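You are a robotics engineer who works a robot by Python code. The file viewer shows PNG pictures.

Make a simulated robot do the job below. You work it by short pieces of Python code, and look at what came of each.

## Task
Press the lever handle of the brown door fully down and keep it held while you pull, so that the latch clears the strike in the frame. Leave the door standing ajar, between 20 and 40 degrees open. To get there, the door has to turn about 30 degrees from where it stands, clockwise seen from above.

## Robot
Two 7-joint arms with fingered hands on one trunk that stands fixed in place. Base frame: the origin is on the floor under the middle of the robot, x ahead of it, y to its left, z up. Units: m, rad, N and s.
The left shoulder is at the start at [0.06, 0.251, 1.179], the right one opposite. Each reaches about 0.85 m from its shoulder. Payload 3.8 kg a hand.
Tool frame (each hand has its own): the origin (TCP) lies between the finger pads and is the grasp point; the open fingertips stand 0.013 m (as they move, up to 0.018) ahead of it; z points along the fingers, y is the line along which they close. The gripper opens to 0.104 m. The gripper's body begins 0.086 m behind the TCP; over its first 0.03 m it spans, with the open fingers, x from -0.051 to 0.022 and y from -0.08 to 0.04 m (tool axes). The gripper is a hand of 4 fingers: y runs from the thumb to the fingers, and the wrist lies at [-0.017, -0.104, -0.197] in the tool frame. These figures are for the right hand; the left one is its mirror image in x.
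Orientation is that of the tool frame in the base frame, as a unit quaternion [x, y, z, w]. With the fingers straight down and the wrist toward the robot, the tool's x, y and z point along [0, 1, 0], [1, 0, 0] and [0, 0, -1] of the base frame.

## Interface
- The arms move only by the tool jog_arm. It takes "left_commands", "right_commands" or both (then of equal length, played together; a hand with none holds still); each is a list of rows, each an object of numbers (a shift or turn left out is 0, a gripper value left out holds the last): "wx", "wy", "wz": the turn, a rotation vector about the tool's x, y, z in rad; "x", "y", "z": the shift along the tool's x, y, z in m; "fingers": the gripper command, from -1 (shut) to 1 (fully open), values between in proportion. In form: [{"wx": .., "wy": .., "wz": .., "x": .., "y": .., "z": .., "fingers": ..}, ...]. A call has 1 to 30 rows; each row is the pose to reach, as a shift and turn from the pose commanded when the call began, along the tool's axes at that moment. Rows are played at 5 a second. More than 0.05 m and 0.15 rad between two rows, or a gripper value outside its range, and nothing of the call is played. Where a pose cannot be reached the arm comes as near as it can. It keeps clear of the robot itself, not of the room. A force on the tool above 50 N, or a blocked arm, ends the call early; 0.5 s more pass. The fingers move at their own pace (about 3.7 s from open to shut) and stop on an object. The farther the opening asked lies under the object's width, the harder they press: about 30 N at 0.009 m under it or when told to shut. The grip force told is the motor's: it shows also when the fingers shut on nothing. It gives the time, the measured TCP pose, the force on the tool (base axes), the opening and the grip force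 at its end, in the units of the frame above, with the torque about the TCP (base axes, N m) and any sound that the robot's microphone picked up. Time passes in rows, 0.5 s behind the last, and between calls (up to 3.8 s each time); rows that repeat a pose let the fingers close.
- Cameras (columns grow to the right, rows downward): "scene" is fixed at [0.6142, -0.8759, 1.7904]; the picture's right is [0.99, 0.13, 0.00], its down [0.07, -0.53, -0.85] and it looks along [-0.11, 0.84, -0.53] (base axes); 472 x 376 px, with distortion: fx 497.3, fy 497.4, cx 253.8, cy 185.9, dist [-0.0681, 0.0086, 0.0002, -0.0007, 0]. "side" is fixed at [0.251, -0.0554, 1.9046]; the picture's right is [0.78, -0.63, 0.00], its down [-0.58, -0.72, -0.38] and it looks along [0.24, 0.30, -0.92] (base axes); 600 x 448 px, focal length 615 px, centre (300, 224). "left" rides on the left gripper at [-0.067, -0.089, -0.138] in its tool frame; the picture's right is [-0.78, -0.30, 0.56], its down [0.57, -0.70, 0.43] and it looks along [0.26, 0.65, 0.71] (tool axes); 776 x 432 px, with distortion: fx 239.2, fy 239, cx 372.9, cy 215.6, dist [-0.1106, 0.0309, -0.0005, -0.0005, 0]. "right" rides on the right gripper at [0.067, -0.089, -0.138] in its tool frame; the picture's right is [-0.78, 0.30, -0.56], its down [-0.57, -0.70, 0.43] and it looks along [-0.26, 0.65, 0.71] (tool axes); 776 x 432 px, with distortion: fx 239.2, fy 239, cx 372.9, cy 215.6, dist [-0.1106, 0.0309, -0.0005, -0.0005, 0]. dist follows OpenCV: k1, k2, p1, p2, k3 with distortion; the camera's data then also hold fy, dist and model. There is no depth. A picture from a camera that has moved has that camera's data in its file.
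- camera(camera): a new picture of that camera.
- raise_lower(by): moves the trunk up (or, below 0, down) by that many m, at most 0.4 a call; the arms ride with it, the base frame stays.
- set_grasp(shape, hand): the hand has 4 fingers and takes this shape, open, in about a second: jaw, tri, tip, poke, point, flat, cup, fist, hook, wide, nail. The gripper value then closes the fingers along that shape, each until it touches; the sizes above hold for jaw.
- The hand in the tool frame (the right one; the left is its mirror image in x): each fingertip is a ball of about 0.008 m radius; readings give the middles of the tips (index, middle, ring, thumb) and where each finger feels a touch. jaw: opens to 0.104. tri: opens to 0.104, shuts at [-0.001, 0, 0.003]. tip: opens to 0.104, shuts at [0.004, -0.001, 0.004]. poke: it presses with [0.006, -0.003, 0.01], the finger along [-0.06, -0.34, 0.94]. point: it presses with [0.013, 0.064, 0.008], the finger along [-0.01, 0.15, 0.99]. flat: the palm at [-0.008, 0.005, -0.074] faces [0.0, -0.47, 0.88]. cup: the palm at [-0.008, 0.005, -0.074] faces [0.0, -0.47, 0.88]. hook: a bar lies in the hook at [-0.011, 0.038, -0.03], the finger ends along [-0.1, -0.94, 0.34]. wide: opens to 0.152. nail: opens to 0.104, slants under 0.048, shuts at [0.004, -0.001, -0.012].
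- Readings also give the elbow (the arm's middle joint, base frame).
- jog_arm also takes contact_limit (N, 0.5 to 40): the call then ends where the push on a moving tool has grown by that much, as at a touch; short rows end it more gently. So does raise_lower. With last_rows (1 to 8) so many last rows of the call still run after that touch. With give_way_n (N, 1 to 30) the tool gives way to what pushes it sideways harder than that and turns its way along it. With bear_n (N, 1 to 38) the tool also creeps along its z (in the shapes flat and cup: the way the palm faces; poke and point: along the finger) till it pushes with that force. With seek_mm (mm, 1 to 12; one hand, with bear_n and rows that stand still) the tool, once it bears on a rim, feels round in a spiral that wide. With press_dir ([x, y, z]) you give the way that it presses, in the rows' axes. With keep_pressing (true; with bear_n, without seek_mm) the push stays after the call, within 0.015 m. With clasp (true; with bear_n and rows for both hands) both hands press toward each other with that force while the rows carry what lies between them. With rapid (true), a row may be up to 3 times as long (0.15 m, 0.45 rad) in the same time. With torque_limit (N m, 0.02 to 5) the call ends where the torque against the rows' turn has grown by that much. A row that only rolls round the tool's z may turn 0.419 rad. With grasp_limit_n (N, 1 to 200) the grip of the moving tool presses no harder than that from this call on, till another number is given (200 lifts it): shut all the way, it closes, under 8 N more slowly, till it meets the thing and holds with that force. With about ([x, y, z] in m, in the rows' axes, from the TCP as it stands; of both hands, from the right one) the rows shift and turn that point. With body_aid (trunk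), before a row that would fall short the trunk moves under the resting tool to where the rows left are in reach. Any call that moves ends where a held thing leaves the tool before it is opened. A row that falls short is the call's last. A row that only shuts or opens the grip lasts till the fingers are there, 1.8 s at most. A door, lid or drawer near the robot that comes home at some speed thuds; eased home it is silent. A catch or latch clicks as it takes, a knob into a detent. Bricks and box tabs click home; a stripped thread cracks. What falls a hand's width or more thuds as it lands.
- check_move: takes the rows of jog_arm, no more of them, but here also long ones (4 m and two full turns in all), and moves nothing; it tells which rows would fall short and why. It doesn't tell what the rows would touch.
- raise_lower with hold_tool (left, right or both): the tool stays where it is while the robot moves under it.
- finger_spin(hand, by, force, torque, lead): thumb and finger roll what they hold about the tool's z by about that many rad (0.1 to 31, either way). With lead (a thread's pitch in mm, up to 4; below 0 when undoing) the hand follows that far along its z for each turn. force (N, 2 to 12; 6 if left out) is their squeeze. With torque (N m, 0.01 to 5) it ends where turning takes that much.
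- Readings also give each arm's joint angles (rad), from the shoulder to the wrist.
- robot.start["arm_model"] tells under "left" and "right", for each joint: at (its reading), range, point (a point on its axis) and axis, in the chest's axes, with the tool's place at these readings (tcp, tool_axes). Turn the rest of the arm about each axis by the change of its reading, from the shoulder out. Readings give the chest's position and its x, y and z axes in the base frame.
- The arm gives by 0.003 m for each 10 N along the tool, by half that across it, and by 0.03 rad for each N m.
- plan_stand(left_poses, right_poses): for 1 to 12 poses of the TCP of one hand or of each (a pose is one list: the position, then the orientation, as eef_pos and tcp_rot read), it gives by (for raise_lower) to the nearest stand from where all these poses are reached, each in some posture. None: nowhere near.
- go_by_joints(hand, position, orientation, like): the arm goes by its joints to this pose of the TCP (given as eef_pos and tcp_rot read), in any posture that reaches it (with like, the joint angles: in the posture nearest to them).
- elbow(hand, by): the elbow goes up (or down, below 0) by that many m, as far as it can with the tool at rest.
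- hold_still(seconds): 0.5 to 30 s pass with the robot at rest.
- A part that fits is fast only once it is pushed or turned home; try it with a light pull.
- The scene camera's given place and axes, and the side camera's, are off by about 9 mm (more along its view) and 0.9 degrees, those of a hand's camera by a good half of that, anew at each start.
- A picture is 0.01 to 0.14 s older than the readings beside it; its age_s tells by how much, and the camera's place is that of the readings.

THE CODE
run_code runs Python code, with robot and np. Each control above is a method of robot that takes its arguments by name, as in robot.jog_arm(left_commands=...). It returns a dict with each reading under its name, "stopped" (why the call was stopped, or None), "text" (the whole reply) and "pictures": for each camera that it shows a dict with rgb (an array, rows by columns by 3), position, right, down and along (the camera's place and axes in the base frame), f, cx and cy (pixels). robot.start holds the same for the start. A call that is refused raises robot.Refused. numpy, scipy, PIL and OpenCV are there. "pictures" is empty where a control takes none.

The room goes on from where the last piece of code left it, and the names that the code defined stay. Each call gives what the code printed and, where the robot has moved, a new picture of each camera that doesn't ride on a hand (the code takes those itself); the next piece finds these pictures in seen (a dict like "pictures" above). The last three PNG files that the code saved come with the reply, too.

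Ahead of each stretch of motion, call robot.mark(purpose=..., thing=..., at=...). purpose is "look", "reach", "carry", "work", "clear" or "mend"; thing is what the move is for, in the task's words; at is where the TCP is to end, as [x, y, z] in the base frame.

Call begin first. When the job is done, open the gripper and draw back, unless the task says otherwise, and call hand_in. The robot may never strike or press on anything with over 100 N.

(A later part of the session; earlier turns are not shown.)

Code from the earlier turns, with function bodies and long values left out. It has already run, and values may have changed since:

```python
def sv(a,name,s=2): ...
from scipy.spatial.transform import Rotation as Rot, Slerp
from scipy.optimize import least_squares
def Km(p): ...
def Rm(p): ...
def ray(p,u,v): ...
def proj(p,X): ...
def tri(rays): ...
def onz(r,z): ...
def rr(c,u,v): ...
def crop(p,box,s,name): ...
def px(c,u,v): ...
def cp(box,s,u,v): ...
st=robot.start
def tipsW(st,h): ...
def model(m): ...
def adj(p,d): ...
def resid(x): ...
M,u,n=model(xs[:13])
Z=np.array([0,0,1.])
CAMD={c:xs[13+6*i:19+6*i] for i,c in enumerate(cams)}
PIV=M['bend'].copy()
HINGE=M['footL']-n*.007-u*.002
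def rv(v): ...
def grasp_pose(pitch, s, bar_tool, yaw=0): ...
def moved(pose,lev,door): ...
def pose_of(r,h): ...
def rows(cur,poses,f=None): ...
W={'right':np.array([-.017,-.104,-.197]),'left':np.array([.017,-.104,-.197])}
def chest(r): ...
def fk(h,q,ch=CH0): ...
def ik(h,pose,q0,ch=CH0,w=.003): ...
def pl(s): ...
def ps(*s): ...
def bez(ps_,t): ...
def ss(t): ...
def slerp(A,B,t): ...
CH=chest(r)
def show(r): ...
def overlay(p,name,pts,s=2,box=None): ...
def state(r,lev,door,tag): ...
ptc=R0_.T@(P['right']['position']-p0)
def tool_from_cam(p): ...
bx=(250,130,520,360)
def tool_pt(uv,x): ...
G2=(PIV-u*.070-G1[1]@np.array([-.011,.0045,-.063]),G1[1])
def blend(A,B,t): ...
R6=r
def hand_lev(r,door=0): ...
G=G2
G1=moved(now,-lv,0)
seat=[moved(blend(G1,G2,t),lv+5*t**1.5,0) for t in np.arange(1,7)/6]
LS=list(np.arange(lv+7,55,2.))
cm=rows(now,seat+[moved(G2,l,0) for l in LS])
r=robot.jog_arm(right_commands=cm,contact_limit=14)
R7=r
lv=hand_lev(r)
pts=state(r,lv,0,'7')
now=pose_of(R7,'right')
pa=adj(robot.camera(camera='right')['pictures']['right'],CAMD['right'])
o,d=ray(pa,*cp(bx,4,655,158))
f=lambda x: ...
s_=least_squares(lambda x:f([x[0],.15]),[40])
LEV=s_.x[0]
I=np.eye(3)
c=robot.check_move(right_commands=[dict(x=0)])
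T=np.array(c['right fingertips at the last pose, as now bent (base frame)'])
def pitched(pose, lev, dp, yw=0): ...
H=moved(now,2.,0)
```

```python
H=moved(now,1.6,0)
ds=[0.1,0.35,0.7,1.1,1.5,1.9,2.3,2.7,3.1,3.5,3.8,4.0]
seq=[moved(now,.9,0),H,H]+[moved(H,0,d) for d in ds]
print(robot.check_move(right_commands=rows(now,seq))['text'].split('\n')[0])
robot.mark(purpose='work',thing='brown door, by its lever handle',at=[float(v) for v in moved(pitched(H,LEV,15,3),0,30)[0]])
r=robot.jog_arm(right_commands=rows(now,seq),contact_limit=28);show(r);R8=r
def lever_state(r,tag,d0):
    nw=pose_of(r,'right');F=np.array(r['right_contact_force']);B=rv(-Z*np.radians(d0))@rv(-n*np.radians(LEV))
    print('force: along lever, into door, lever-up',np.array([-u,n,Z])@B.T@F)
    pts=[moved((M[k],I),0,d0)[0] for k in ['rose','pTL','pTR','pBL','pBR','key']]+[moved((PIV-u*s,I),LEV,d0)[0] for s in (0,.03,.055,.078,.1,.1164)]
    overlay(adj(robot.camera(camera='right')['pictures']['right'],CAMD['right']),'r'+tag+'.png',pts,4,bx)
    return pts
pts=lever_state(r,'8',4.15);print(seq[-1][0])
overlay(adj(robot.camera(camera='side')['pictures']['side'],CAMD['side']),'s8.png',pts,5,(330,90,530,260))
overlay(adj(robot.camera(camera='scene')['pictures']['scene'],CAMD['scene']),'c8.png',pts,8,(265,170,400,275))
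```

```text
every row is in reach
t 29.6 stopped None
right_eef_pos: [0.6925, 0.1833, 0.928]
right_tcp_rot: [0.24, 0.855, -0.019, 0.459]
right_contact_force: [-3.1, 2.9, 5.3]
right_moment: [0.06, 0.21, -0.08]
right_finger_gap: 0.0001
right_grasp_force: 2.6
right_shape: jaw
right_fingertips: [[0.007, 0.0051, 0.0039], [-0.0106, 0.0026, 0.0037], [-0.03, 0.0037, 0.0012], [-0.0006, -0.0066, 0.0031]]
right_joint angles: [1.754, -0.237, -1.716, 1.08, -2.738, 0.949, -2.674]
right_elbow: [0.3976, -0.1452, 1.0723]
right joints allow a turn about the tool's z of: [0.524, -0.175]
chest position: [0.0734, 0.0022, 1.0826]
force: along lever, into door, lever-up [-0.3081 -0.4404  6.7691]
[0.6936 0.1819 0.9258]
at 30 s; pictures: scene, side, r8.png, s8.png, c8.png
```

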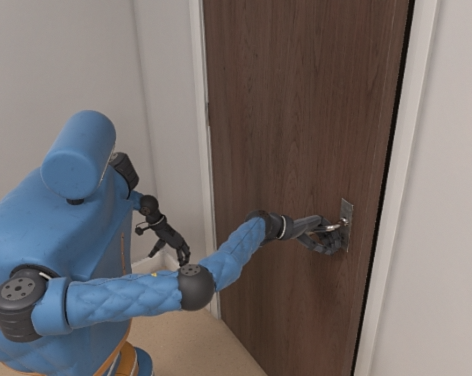

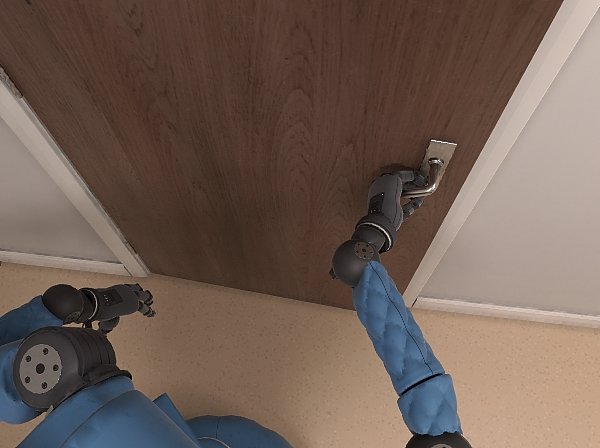

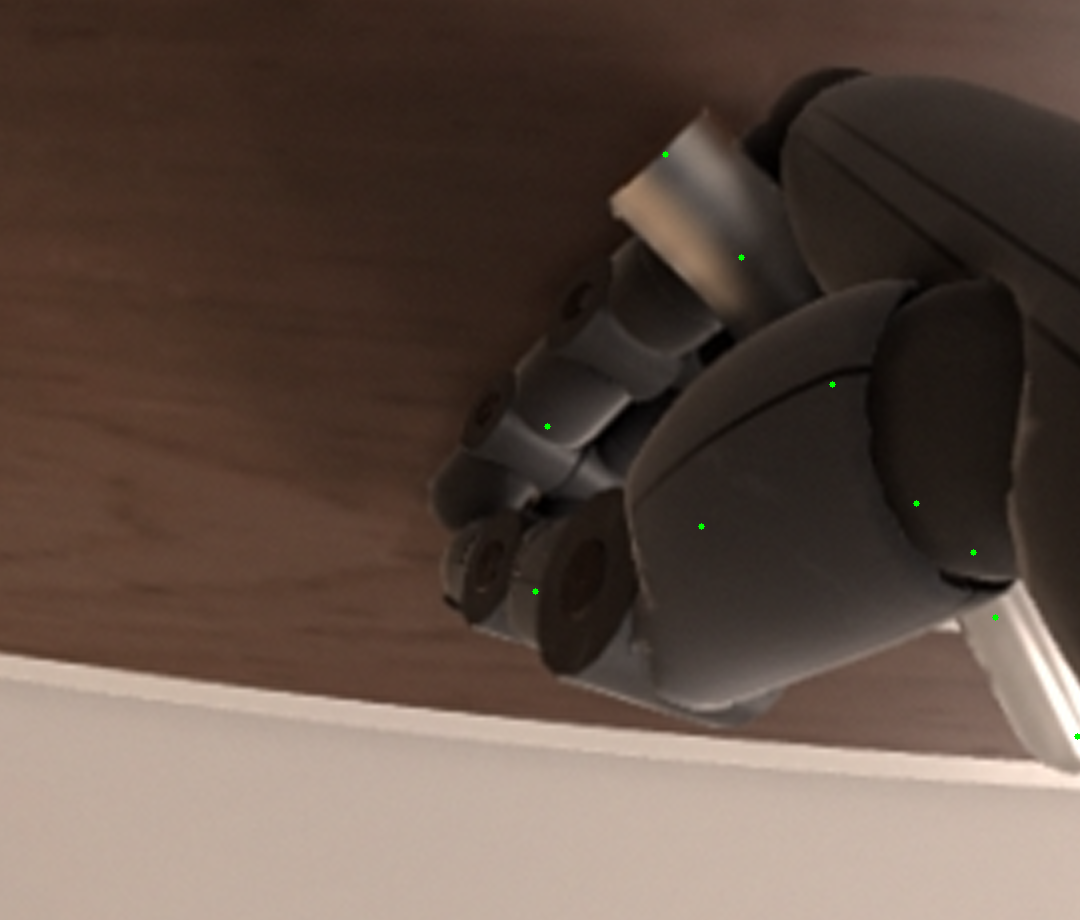

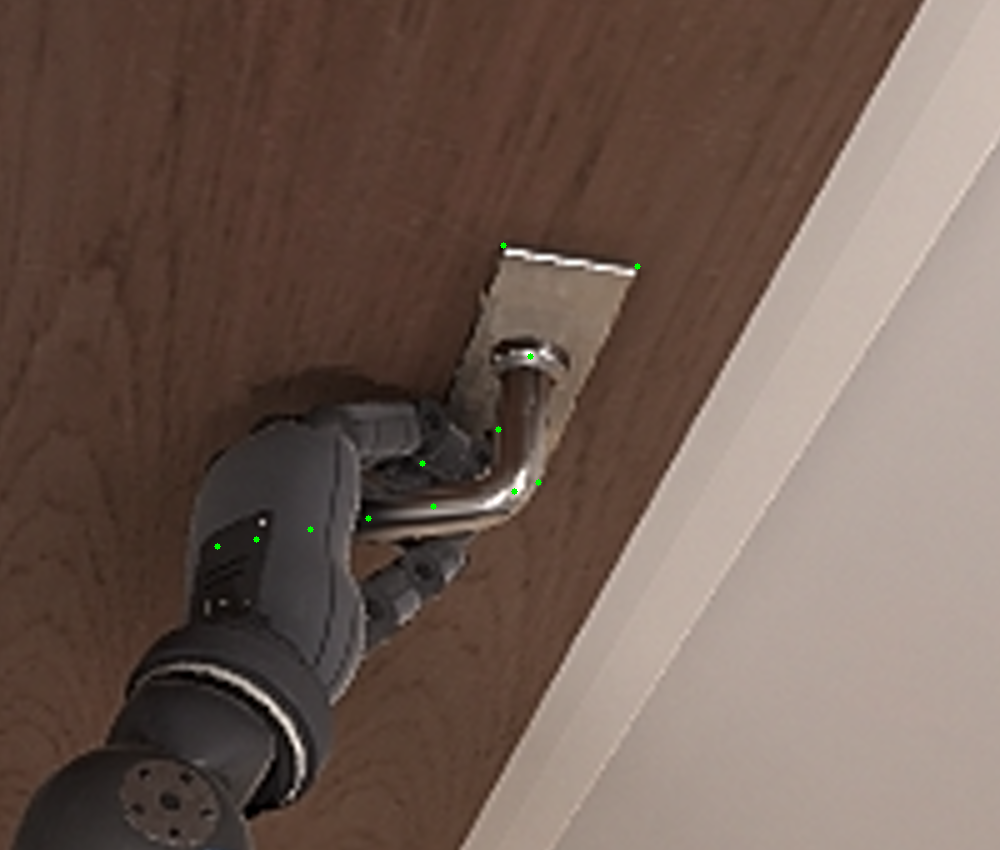

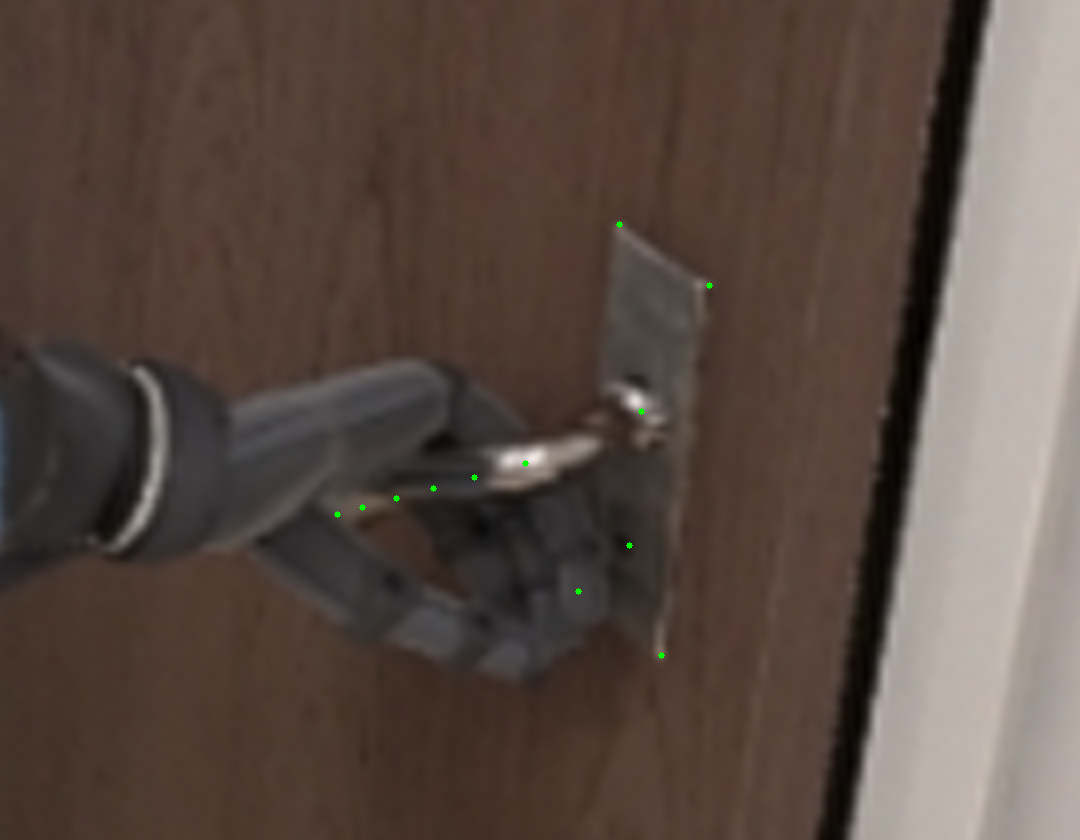

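```python
C8=moved(H,0,4.0)
def plan_end(D,dp,yw,pend,yend):
    tt=np.arange(1,9)/8
    pull=[moved(pitched(H,LEV,dp*t,yw*t),0,4+(D-4)*t) for t in tt]
    Hp=pitched(H,LEV,dp,yw);H0=moved(Hp,-LEV,0)
    up=[moved(H0,l,D) for l in (28,14,0)]
    E1=grasp_pose(pend,.07,[-.011,.002,-.03],yend);E2=grasp_pose(pend,.07,[-.011,0,.03],yend)
    out=[moved(E1,0,D),moved(E2,0,D)]
    e=out[-1];Re=pose_of(st,'right')[1]
    away=[(bez([e[0],e[0]+[-.005,-.01,.03],[.37,-.05,1.10],[.45,-.2,1.10]],t),slerp(e[1],Re,t)) for t in (.2,.4,.6,.8,1)]
    return pull+up+out+away
for a in [(29,15,4,78,8),(30,15,4,78,8),(30,17,4,80,8),(29.5,15,4,74,8)]:
    seq=plan_end(*a);print(a,robot.check_move(right_commands=rows(C8,seq))['text'].split('\n')[0])
seq=plan_end(29.5,15,4,78,8);q=np.array(R8['right_joint angles'])
for s in seq:
    q,e=ik('right',s,q,CH);pts=fk('right',q,CH)[2];print(q.round(2),round(e,4),pts[3].round(2),round(np.linalg.norm((pts[3]-HINGE)[:2]),2),pts[5].round(3),(s[0]+s[1]@ptc).round(3),s[0].round(3))
```

```text
(29, 15, 4, 78, 8) every row is in reach
(30, 15, 4, 78, 8) every row is in reach
(30, 17, 4, 80, 8) every row is in reach
(29.5, 15, 4, 74, 8) every row is in reach
[ 1.78 -0.18 -1.72  1.27 -2.73  1.14 -2.62] 0.0 [ 0.4  -0.17  1.08] 0.91 [0.47  0.124 1.037] [0.485 0.153 0.938] [0.661 0.157 0.925]
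[ 1.79 -0.13 -1.71  1.44 -2.71  1.32 -2.56] 0.0 [ 0.41 -0.18  1.08] 0.93 [0.437 0.116 1.041] [0.451 0.142 0.941] [0.627 0.133 0.925]
[ 1.8  -0.11 -1.7   1.58 -2.67  1.5  -2.51] 0.0 [ 0.41 -0.19  1.09] 0.94 [0.404 0.11  1.045] [0.417 0.133 0.945] [0.591 0.112 0.924]
[ 1.81 -0.1  -1.69  1.7  -2.63  1.67 -2.45] 0.0 [ 0.41 -0.19  1.09] 0.94 [0.371 0.105 1.05 ] [0.383 0.127 0.949] [0.554 0.093 0.924]
[ 1.8  -0.11 -1.67  1.8  -2.58  1.84 -2.38] 0.0 [ 0.41 -0.19  1.09] 0.93 [0.337 0.103 1.054] [0.348 0.122 0.952] [0.516 0.075 0.923]
[ 1.79 -0.14 -1.65  1.88 -2.52  2.   -2.3 ] 0.0 [ 0.41 -0.18  1.08] 0.93 [0.305 0.102 1.058] [0.314 0.119 0.956] [0.477 0.061 0.923]
[ 1.97 -0.2  -1.74  1.95 -2.23  2.   -2.04] 0.0 [ 0.4  -0.16  1.14] 0.91 [0.272 0.103 1.062] [0.28  0.118 0.959] [0.438 0.048 0.923]
[ 2.09 -0.27 -1.76  1.99 -2.    2.   -1.84] 0.0 [ 0.38 -0.14  1.17] 0.88 [0.24  0.106 1.065] [0.246 0.119 0.962] [0.397 0.038 0.923]
[ 2.06 -0.2  -1.67  2.04 -2.04  1.93 -1.75] 0.0 [ 0.39 -0.16  1.16] 0.9 [0.244 0.093 1.091] [0.243 0.129 0.994] [0.391 0.059 0.928]
[ 2.02 -0.12 -1.58  2.09 -2.09  1.85 -1.66] 0.0 [ 0.4  -0.18  1.16] 0.93 [0.249 0.074 1.115] [0.242 0.131 1.028] [0.386 0.08  0.938]
[ 1.96 -0.04 -1.49  2.15 -2.15  1.76 -1.57] 0.0 [ 0.41 -0.21  1.14] 0.96 [0.256 0.05  1.133] [0.244 0.125 1.062] [0.381 0.097 0.954]
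[ 1.91  0.01 -1.37  2.21 -2.19  1.8  -1.29] 0.0 [ 0.41 -0.22  1.13] 0.97 [0.251 0.028 1.159] [0.251 0.123 1.117] [0.376 0.109 0.993]
[ 2.    0.02 -1.21  2.18 -2.04  1.85 -1.34] 0.0 [ 0.4  -0.23  1.16] 0.98 [0.243 0.017 1.218] [0.243 0.113 1.175] [0.368 0.098 1.051]
[ 2.03  0.04 -1.15  2.16 -1.93  1.92 -1.34] 0.0 [ 0.4  -0.24  1.17] 0.98 [0.244 0.01  1.241] [0.248 0.103 1.196] [0.367 0.078 1.068]
[ 2.04  0.14 -1.08  2.2  -1.82  1.98 -1.36] 0.0 [ 0.4  -0.27  1.18] 1.02 [ 0.252 -0.023  1.262] [0.259 0.069 1.213] [0.372 0.032 1.081]
[ 2.05  0.33 -1.03  2.25 -1.7   2.   -1.43] 0.0 [ 0.39 -0.33  1.18] 1.08 [ 0.27  -0.075  1.278] [0.28  0.014 1.226] [ 0.385 -0.033  1.091]
[ 2.02  0.58 -0.98  2.26 -1.64  2.   -1.6 ] 0.0 [ 0.36 -0.41  1.16] 1.15 [ 0.3   -0.141  1.29 ] [ 0.313 -0.055  1.234] [ 0.41  -0.112  1.098]
[ 1.95  0.82 -0.95  2.18 -1.67  1.97 -1.89] 0.0 [ 0.32 -0.47  1.14] 1.21 [ 0.346 -0.216  1.297] [ 0.362 -0.132  1.238] [ 0.45 -0.2   1.1 ]
at 30 s; pictures: scene, side
```

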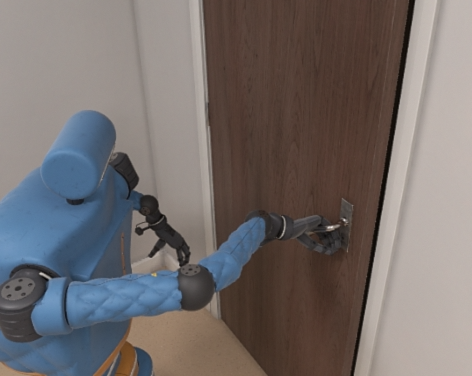

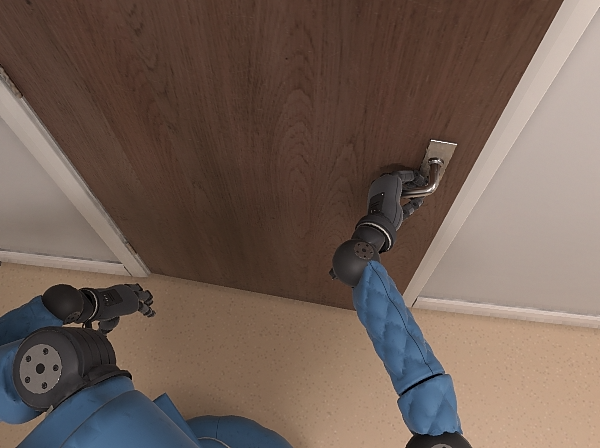

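```python
D=29.3;tt=ss(np.arange(1,29)/28)
seq=[moved(pitched(H,LEV,15*t,4*t),0,4+(D-4)*t) for t in tt]
cm=rows(C8,seq);c=robot.check_move(right_commands=cm);print(c['text'].split('\n')[0]);assert 'every row is in reach' in c['text']
robot.mark(purpose='work',thing='brown door, by its lever handle',at=[float(v) for v in seq[-1][0]])
r=robot.jog_arm(right_commands=cm);show(r);R9=r;C9=seq[-1];print(C9[0])
pts=lever_state(r,'9',D+.15)
pts+=[moved((M[k],I),0,D+.15)[0] for k in ('footL','footR')]
overlay(adj(robot.camera(camera='side')['pictures']['side'],CAMD['side']),'s9.png',pts,2)
overlay(adj(robot.camera(camera='scene')['pictures']['scene'],CAMD['scene']),'c9.png',pts,3)
```

```text
every row is in reach
t 35.7 stopped None
right_eef_pos: [0.4009, 0.0408, 0.9229]
right_tcp_rot: [0.436, 0.796, -0.217, 0.36]
right_contact_force: [-2.1, 10.5, 8.7]
right_moment: [0.16, 0.11, -0.12]
right_finger_gap: 0.0001
right_grasp_force: 2.9
right_shape: jaw
right_fingertips: [[0.007, 0.0031, 0.0041], [-0.0112, 0.002, 0.0039], [-0.0286, 0.0013, 0.0011], [-0.0006, -0.0066, 0.0031]]
right_touch: [[0.0138, 0.0168, -0.0666], -, -, -]
right_joint angles: [2.059, -0.253, -1.744, 2.004, -2.042, 2.021, -1.85]
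right_elbow: [0.3842, -0.1401, 1.1614]
right joints allow a turn about the tool's z of: [0.349, -1.047]
chest position: [0.0732, 0.0029, 1.0816]
[0.3997 0.0383 0.9225]
force: along lever, into door, lever-up [ 2.3156  0.8112 13.5768]
at 36 s; pictures: scene, side, r9.png, s9.png, c9.png
```

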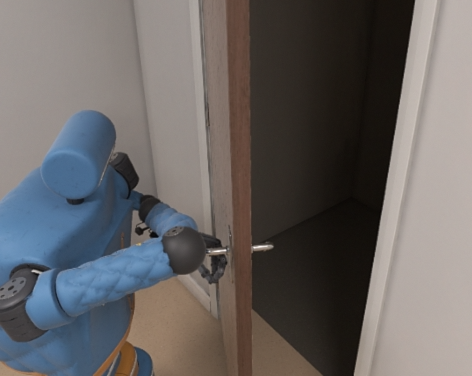

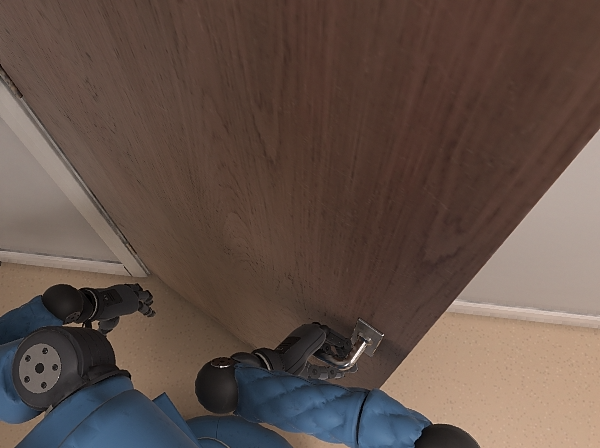

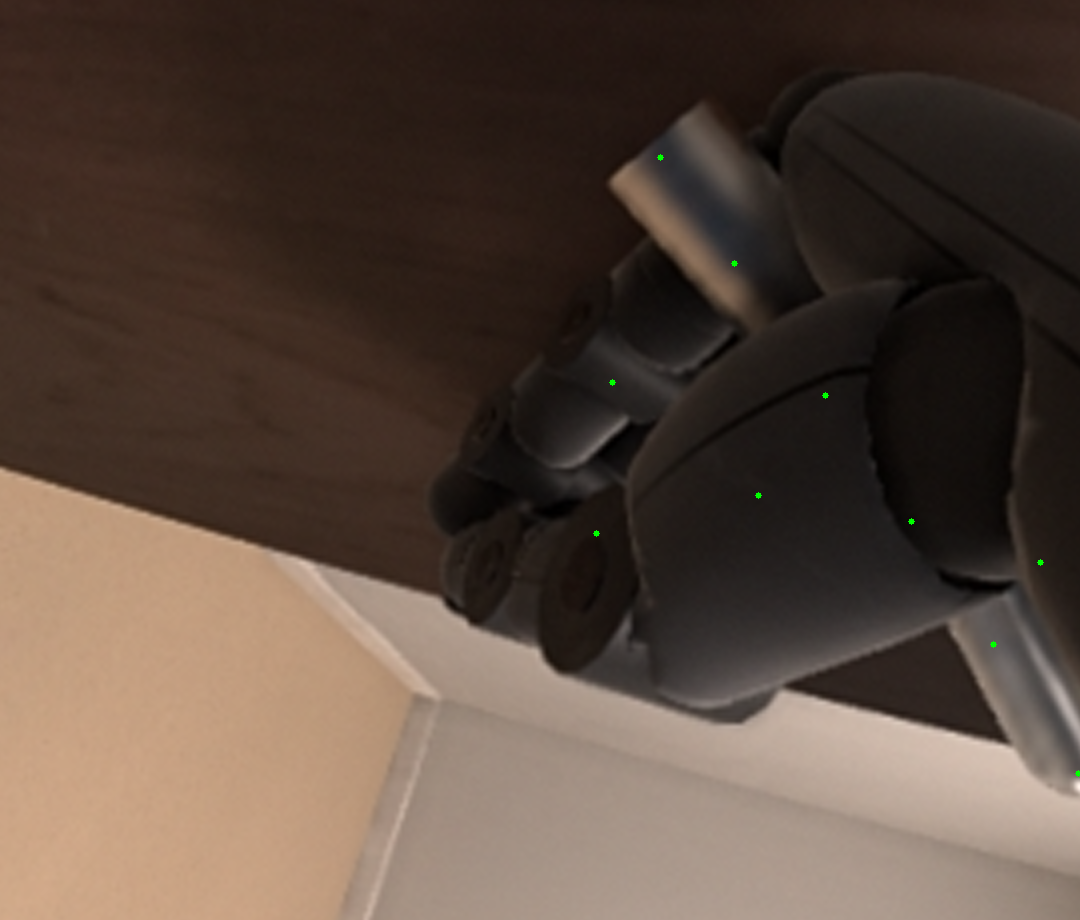

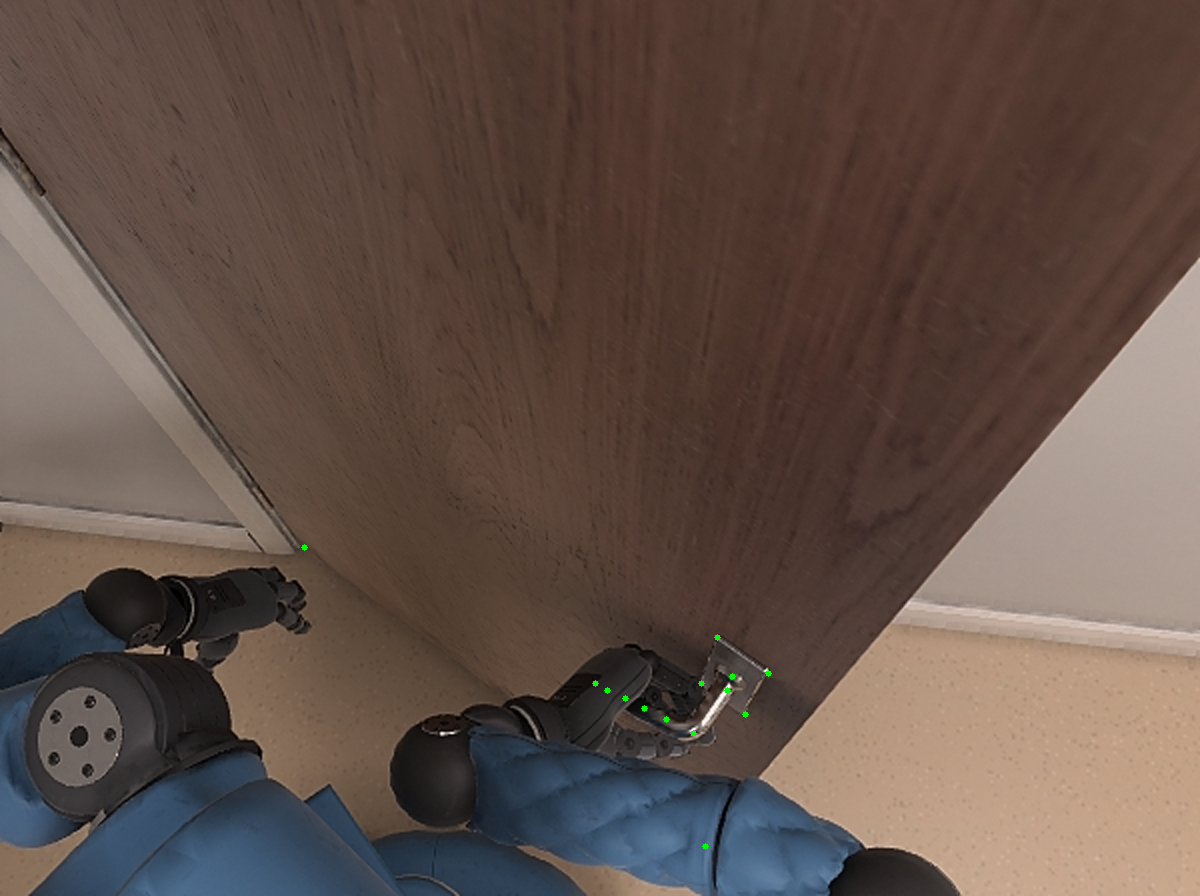

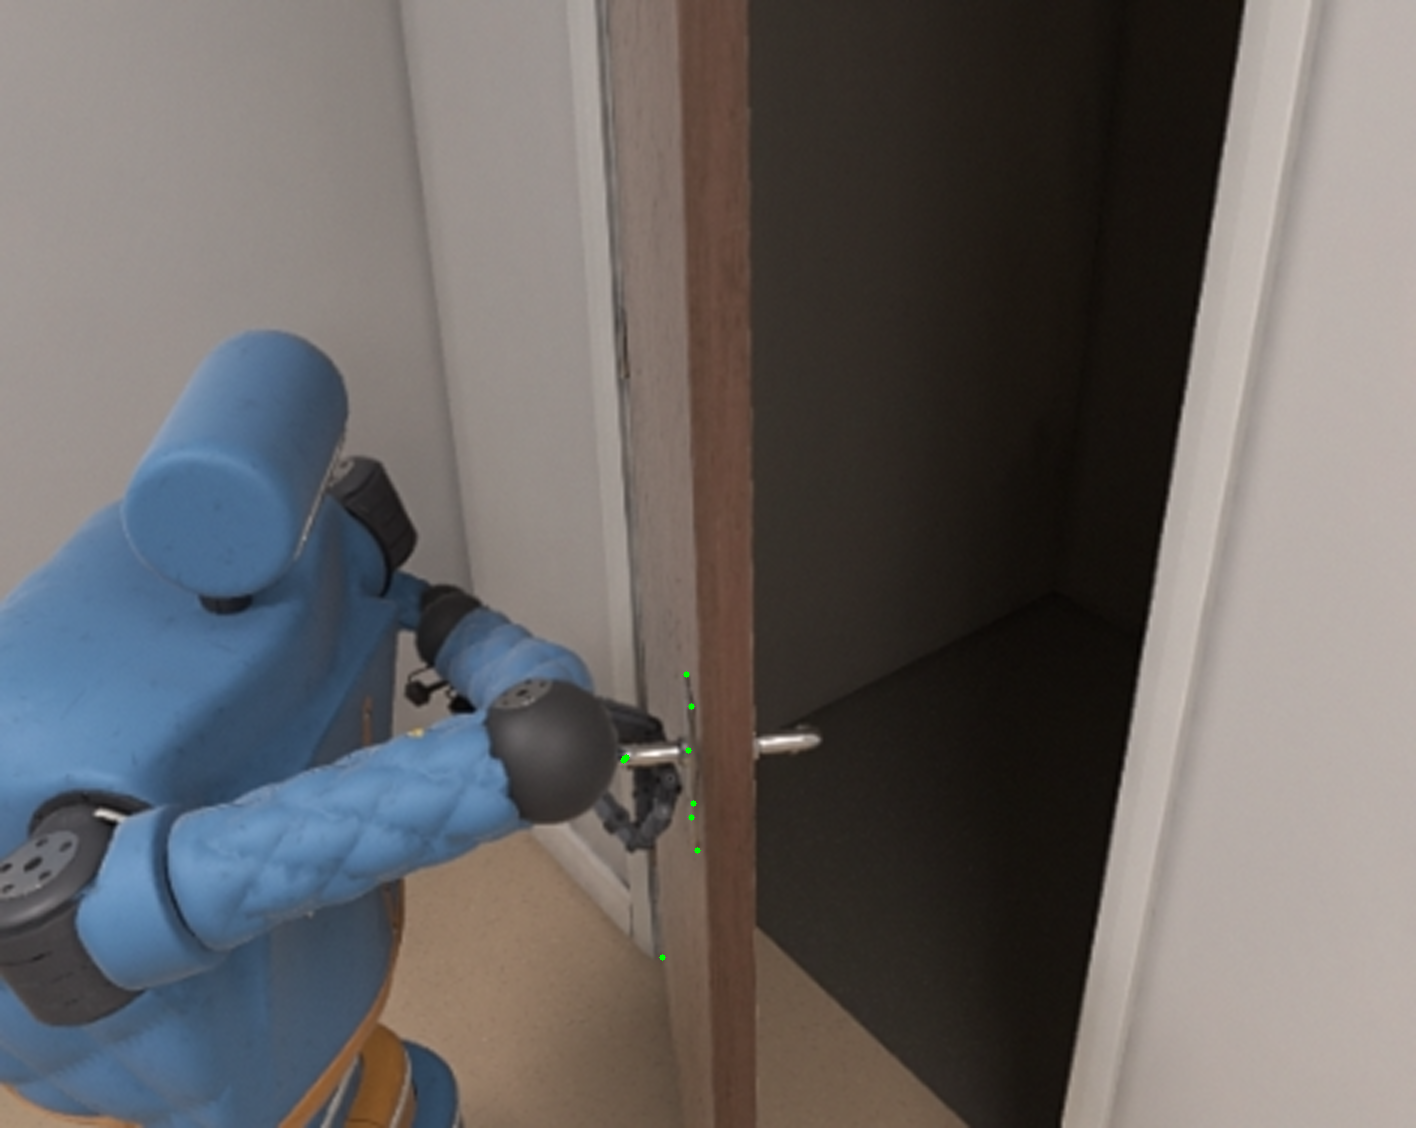

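```python
Hp=pitched(H,LEV,15,4);H0=moved(Hp,-LEV,0);DD=D+.15
E1=moved(grasp_pose(77,.072,[-.011,.002,-.030],8),0,.15);E2=moved(grasp_pose(77,.072,[-.011,0,.032],8),0,.15)
N=19;seq=[];fg=[]
for i in range(1,N+1):
    a=ss(min(1,i/14));b=ss(np.clip((i-8)/(N-8),0,1))
    seq.append(moved(blend(H0,E1,b),LEV*(1-a),D));fg.append(-1+.78*np.clip((i-10)/8,0,1))
cm=rows(C9,seq,fg);c=robot.check_move(right_commands=cm);print(c['text'].split('\n')[0]);assert 'every row is in reach' in c['text']
robot.mark(purpose='clear',thing='lever handle of the brown door',at=[.43,-.19,1.08])
r=robot.jog_arm(right_commands=cm);show(r);R10=r;C10=seq[-1];print(C10[0])
LEVfull=LEV;LEV=0
pts=lever_state(r,'10',DD)
overlay(adj(robot.camera(camera='side')['pictures']['side'],CAMD['side']),'s10.png',pts,5,(220,260,420,420))
```

```text
every row is in reach
t 40.6 stopped None
right_eef_pos: [0.3787, 0.1098, 0.987]
right_tcp_rot: [0.592, 0.795, 0.131, 0.014]
right_contact_force: [0.0, -0.7, 0.5]
right_moment: [-0.01, 0.01, 0.03]
right_finger_gap: 0.0403
right_grasp_force: 0.0
right_shape: jaw
right_fingertips: [[0.0086, 0.0284, 0.0039], [-0.0109, 0.0288, 0.0043], [-0.0315, 0.0286, -0.0001], [-0.0002, -0.029, 0.0028]]
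right_joint angles: [2.012, 0.024, -1.466, 2.229, -2.169, 1.698, -1.203]
right_elbow: [0.4027, -0.2289, 1.1649]
right joints allow a turn about the tool's z of: [5.236, -1.222]
chest position: [0.0721, 0.0014, 1.0839]
heard: thud
[0.3761 0.1112 0.9928]
force: along lever, into door, lever-up [-0.674  -0.1889  0.5   ]
at 41 s; pictures: scene, side, r10.png, s10.png
```

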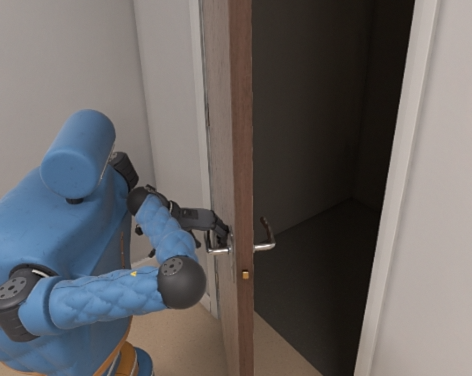

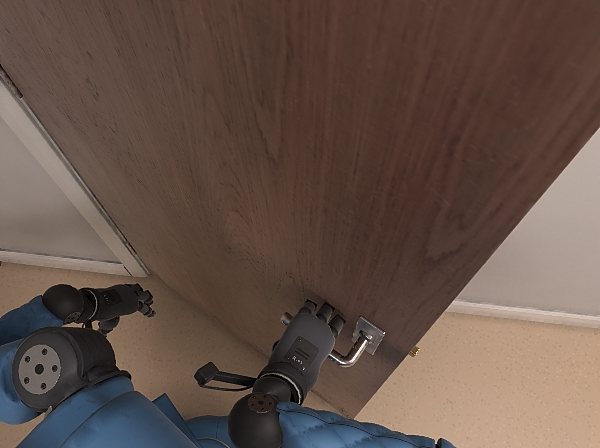

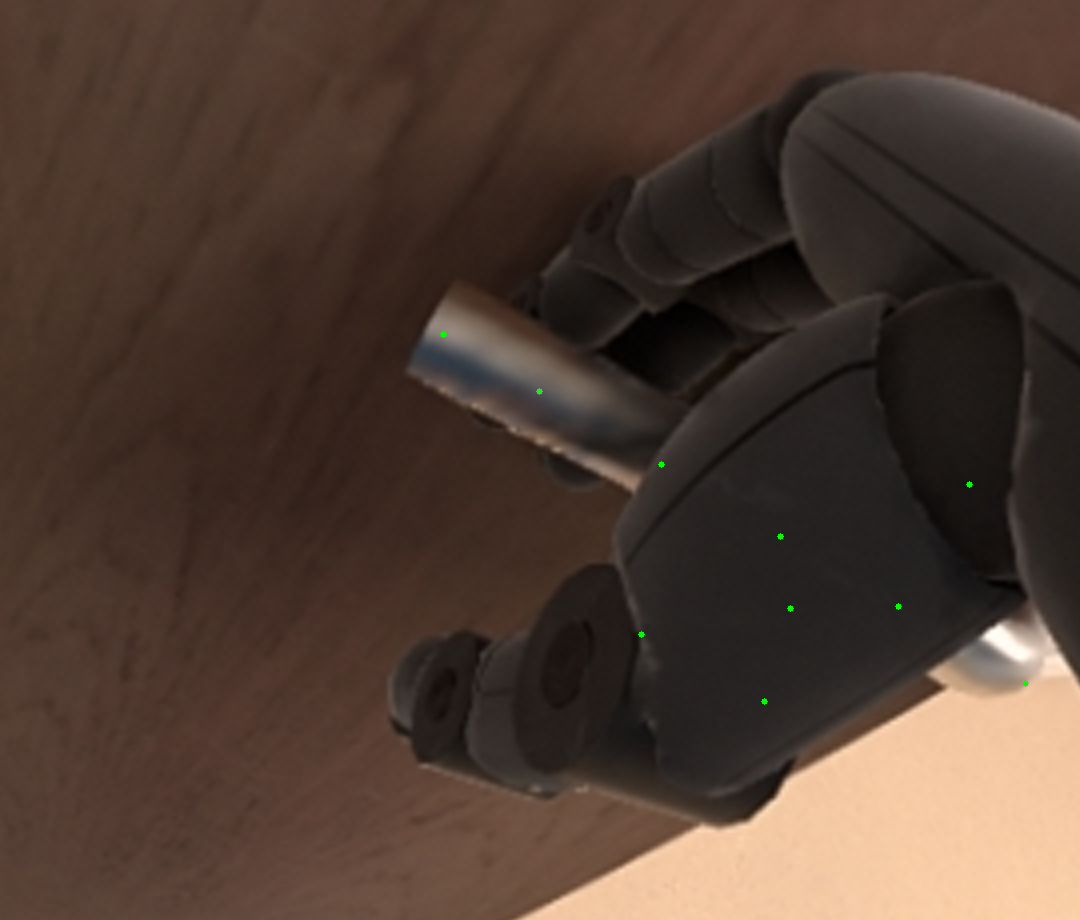

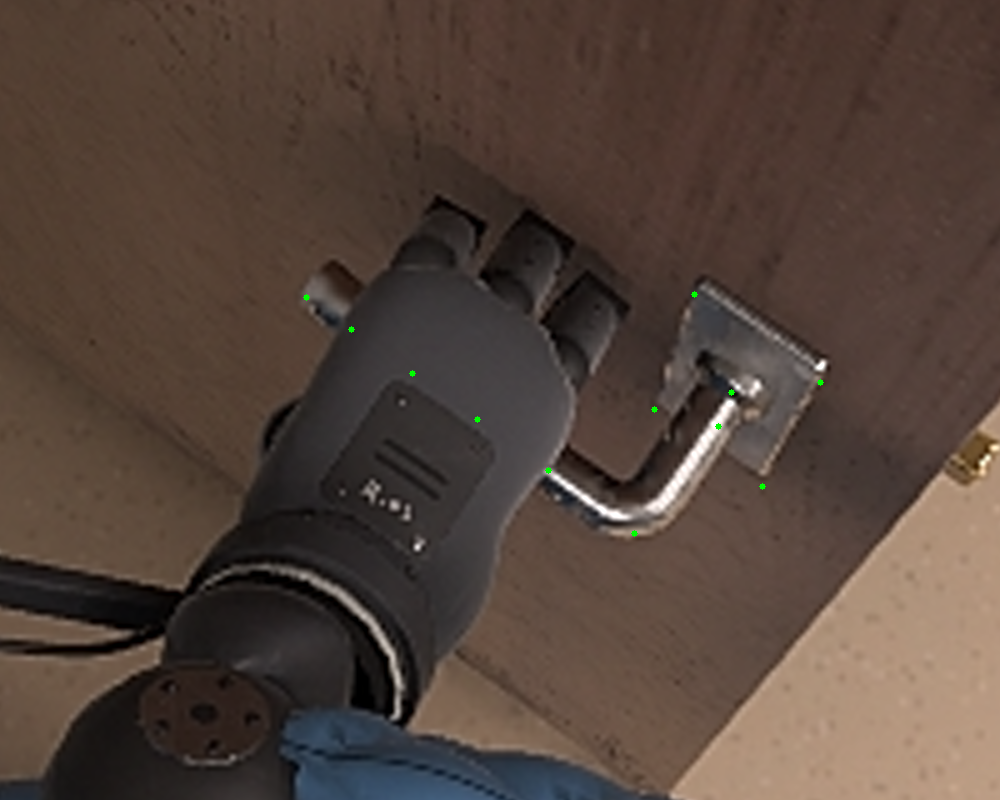

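```python
e=moved(grasp_pose(77,.072,[-.011,0,.034],8),0,DD);Re=pose_of(st,'right')[1]
END=np.array([.42,-.19,1.085])
dense=[blend(C10,e,t) for t in np.linspace(0,1,30)[:-1]]+[(bez([e[0],e[0]+[-.004,-.005,.025],[.365,-.03,1.085],END],t),slerp(e[1],Re,ss(t))) for t in np.linspace(0,1,120)]
sl=np.r_[0,np.cumsum(np.linalg.norm(np.diff([d[0] for d in dense],axis=0),axis=1))]
N=24;seq=[dense[int(np.argmin(abs(sl-sl[-1]*ss(t))))] for t in np.arange(1,N+1)/N]
fg=[-.22+1.22*np.clip((i-12)/11,0,1) for i in range(1,N+1)]
Bd=rv(-Z*np.radians(DD));ud,nd=Bd@u,Bd@n;edge=moved((M['footR'],I),0,DD)[0]
for s,f in zip(seq,fg):
    gap=(f+1)*.052;yo=.042+.033*gap/.104
    Pt=np.array([[x,yo,z] for x in (-.051,.025) for z in (-.06,-.025)]+[[x,gap/2+.016,.008] for x in (-.043,.02)])@s[1].T+s[0]
    a=(Pt-edge)@ud-.012;b=-(Pt-edge)@nd
    print(s[0].round(3),round(f,2),np.where(a>0,np.hypot(a,np.maximum(b,0)),b).min().round(3))
cm=rows(C10,seq,fg);c=robot.check_move(right_commands=cm);print(c['text'])
```

```text
[0.376 0.111 0.995] -0.22 0.003
[0.375 0.11  0.999] -0.22 0.004
[0.374 0.108 1.008] -0.22 0.006
[0.372 0.106 1.019] -0.22 0.008
[0.37  0.103 1.034] -0.22 0.011
[0.368 0.101 1.049] -0.22 0.014
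[0.366 0.092 1.064] -0.22 0.019
[0.366 0.074 1.07 ] -0.22 0.023
[0.367 0.053 1.075] -0.22 0.026
[0.369 0.031 1.078] -0.22 0.028
[0.372 0.009 1.08 ] -0.22 0.03
[ 0.375 -0.013  1.081] -0.22 0.031
[ 0.379 -0.034  1.082] -0.11 0.031
[ 0.383 -0.057  1.083] 0.0 0.03
[ 0.388 -0.077  1.084] 0.11 0.031
[ 0.393 -0.098  1.084] 0.22 0.044
[ 0.397 -0.116  1.085] 0.33 0.06
[ 0.403 -0.135  1.085] 0.45 0.078
[ 0.407 -0.15   1.085] 0.56 0.094
[ 0.412 -0.166  1.085] 0.67 0.11
[ 0.415 -0.174  1.085] 0.78 0.119
[ 0.417 -0.182  1.085] 0.89 0.127
[ 0.42  -0.19   1.085] 1.0 0.136
[ 0.42  -0.19   1.085] 1.0 0.136
every row is in reach
right fingertips at the last pose, as now bent (base frame): [[0.45, -0.182, 1.076], [0.45, -0.202, 1.076], [0.45, -0.223, 1.08], [0.393, -0.191, 1.076]]
at 41 s; pictures: scene, side
```

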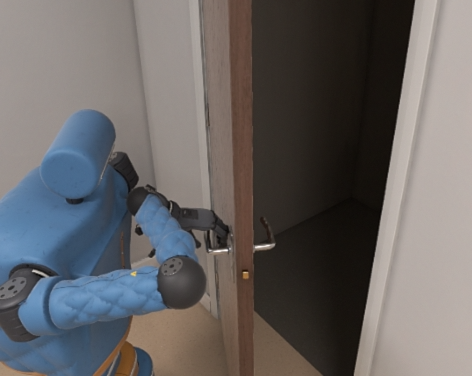

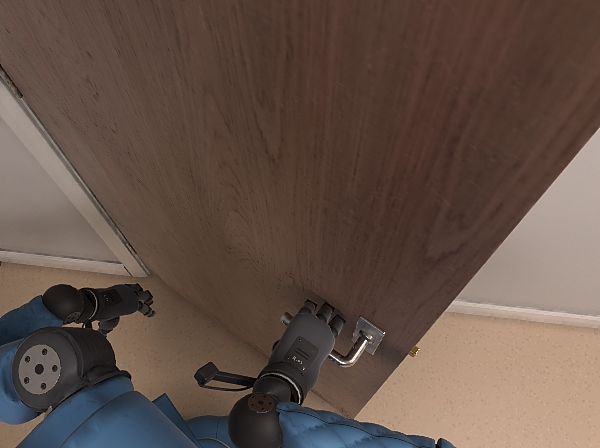

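```python
robot.mark(purpose='clear',thing='lever handle of the brown door',at=[float(v) for v in END])
r=robot.jog_arm(right_commands=cm[:-1]);show(r);R11=r
print('left force',r['left_contact_force'],r['left_eef_pos'])
pts=[moved((M[k],I),0,29.2)[0] for k in ['rose','pTL','pTR','pBL','pBR','bend','tip','footL','footR']]
pS=adj(robot.camera(camera='side')['pictures']['side'],CAMD['side']);pC=adj(robot.camera(camera='scene')['pictures']['scene'],CAMD['scene'])
overlay(pS,'s11.png',pts,2);overlay(pC,'c11.png',pts,3)
sv(robot.camera(camera='left')['pictures']['left']['rgb'],'l11.png',1.5)
for d in (20,28,29.2,30,40): print(d,proj(pS,moved((M['pTR'],I),0,d)[0]),proj(pC,moved((M['pTR'],I),0,d)[0]))
```

```text
t 46.2 stopped None
right_eef_pos: [0.4221, -0.192, 1.0802]
right_tcp_rot: [0.708, 0.707, -0.001, 0.0]
right_contact_force: [0.2, -0.6, -0.4]
right_moment: [-0.01, 0.0, 0.01]
right_finger_gap: 0.1012
right_grasp_force: 0.0
right_shape: jaw
right_fingertips: [[0.0119, 0.0567, 0.0033], [-0.0112, 0.0601, 0.004], [-0.035, 0.0604, 0.0013], [-0.0006, -0.0601, 0.0003]]
right_joint angles: [2.231, 0.922, -1.281, 2.321, -1.55, 1.752, -1.754]
right_elbow: [0.283, -0.4901, 1.1815]
right joints allow a turn about the tool's z of: [4.363, -1.047]
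chest position: [0.0737, -0.0, 1.0814]
left force [-0.3, 0.2, -0.2] [0.1491, 0.4184, 0.6319]
20 [[424.5405 262.5234]] [[281.4134 227.2988]]
28 [[391.0601 324.7846]] [[238.2263 234.1356]]
29.2 [[384.9912 334.0801]] [[231.5111 234.8506]]
30 [[380.7921 340.2604]] [[227.0118 235.2798]]
40 [[317.9877 415.4563]] [[170.2814 237.3305]]
at 46 s; pictures: scene, side, s11.png, c11.png, l11.png
```

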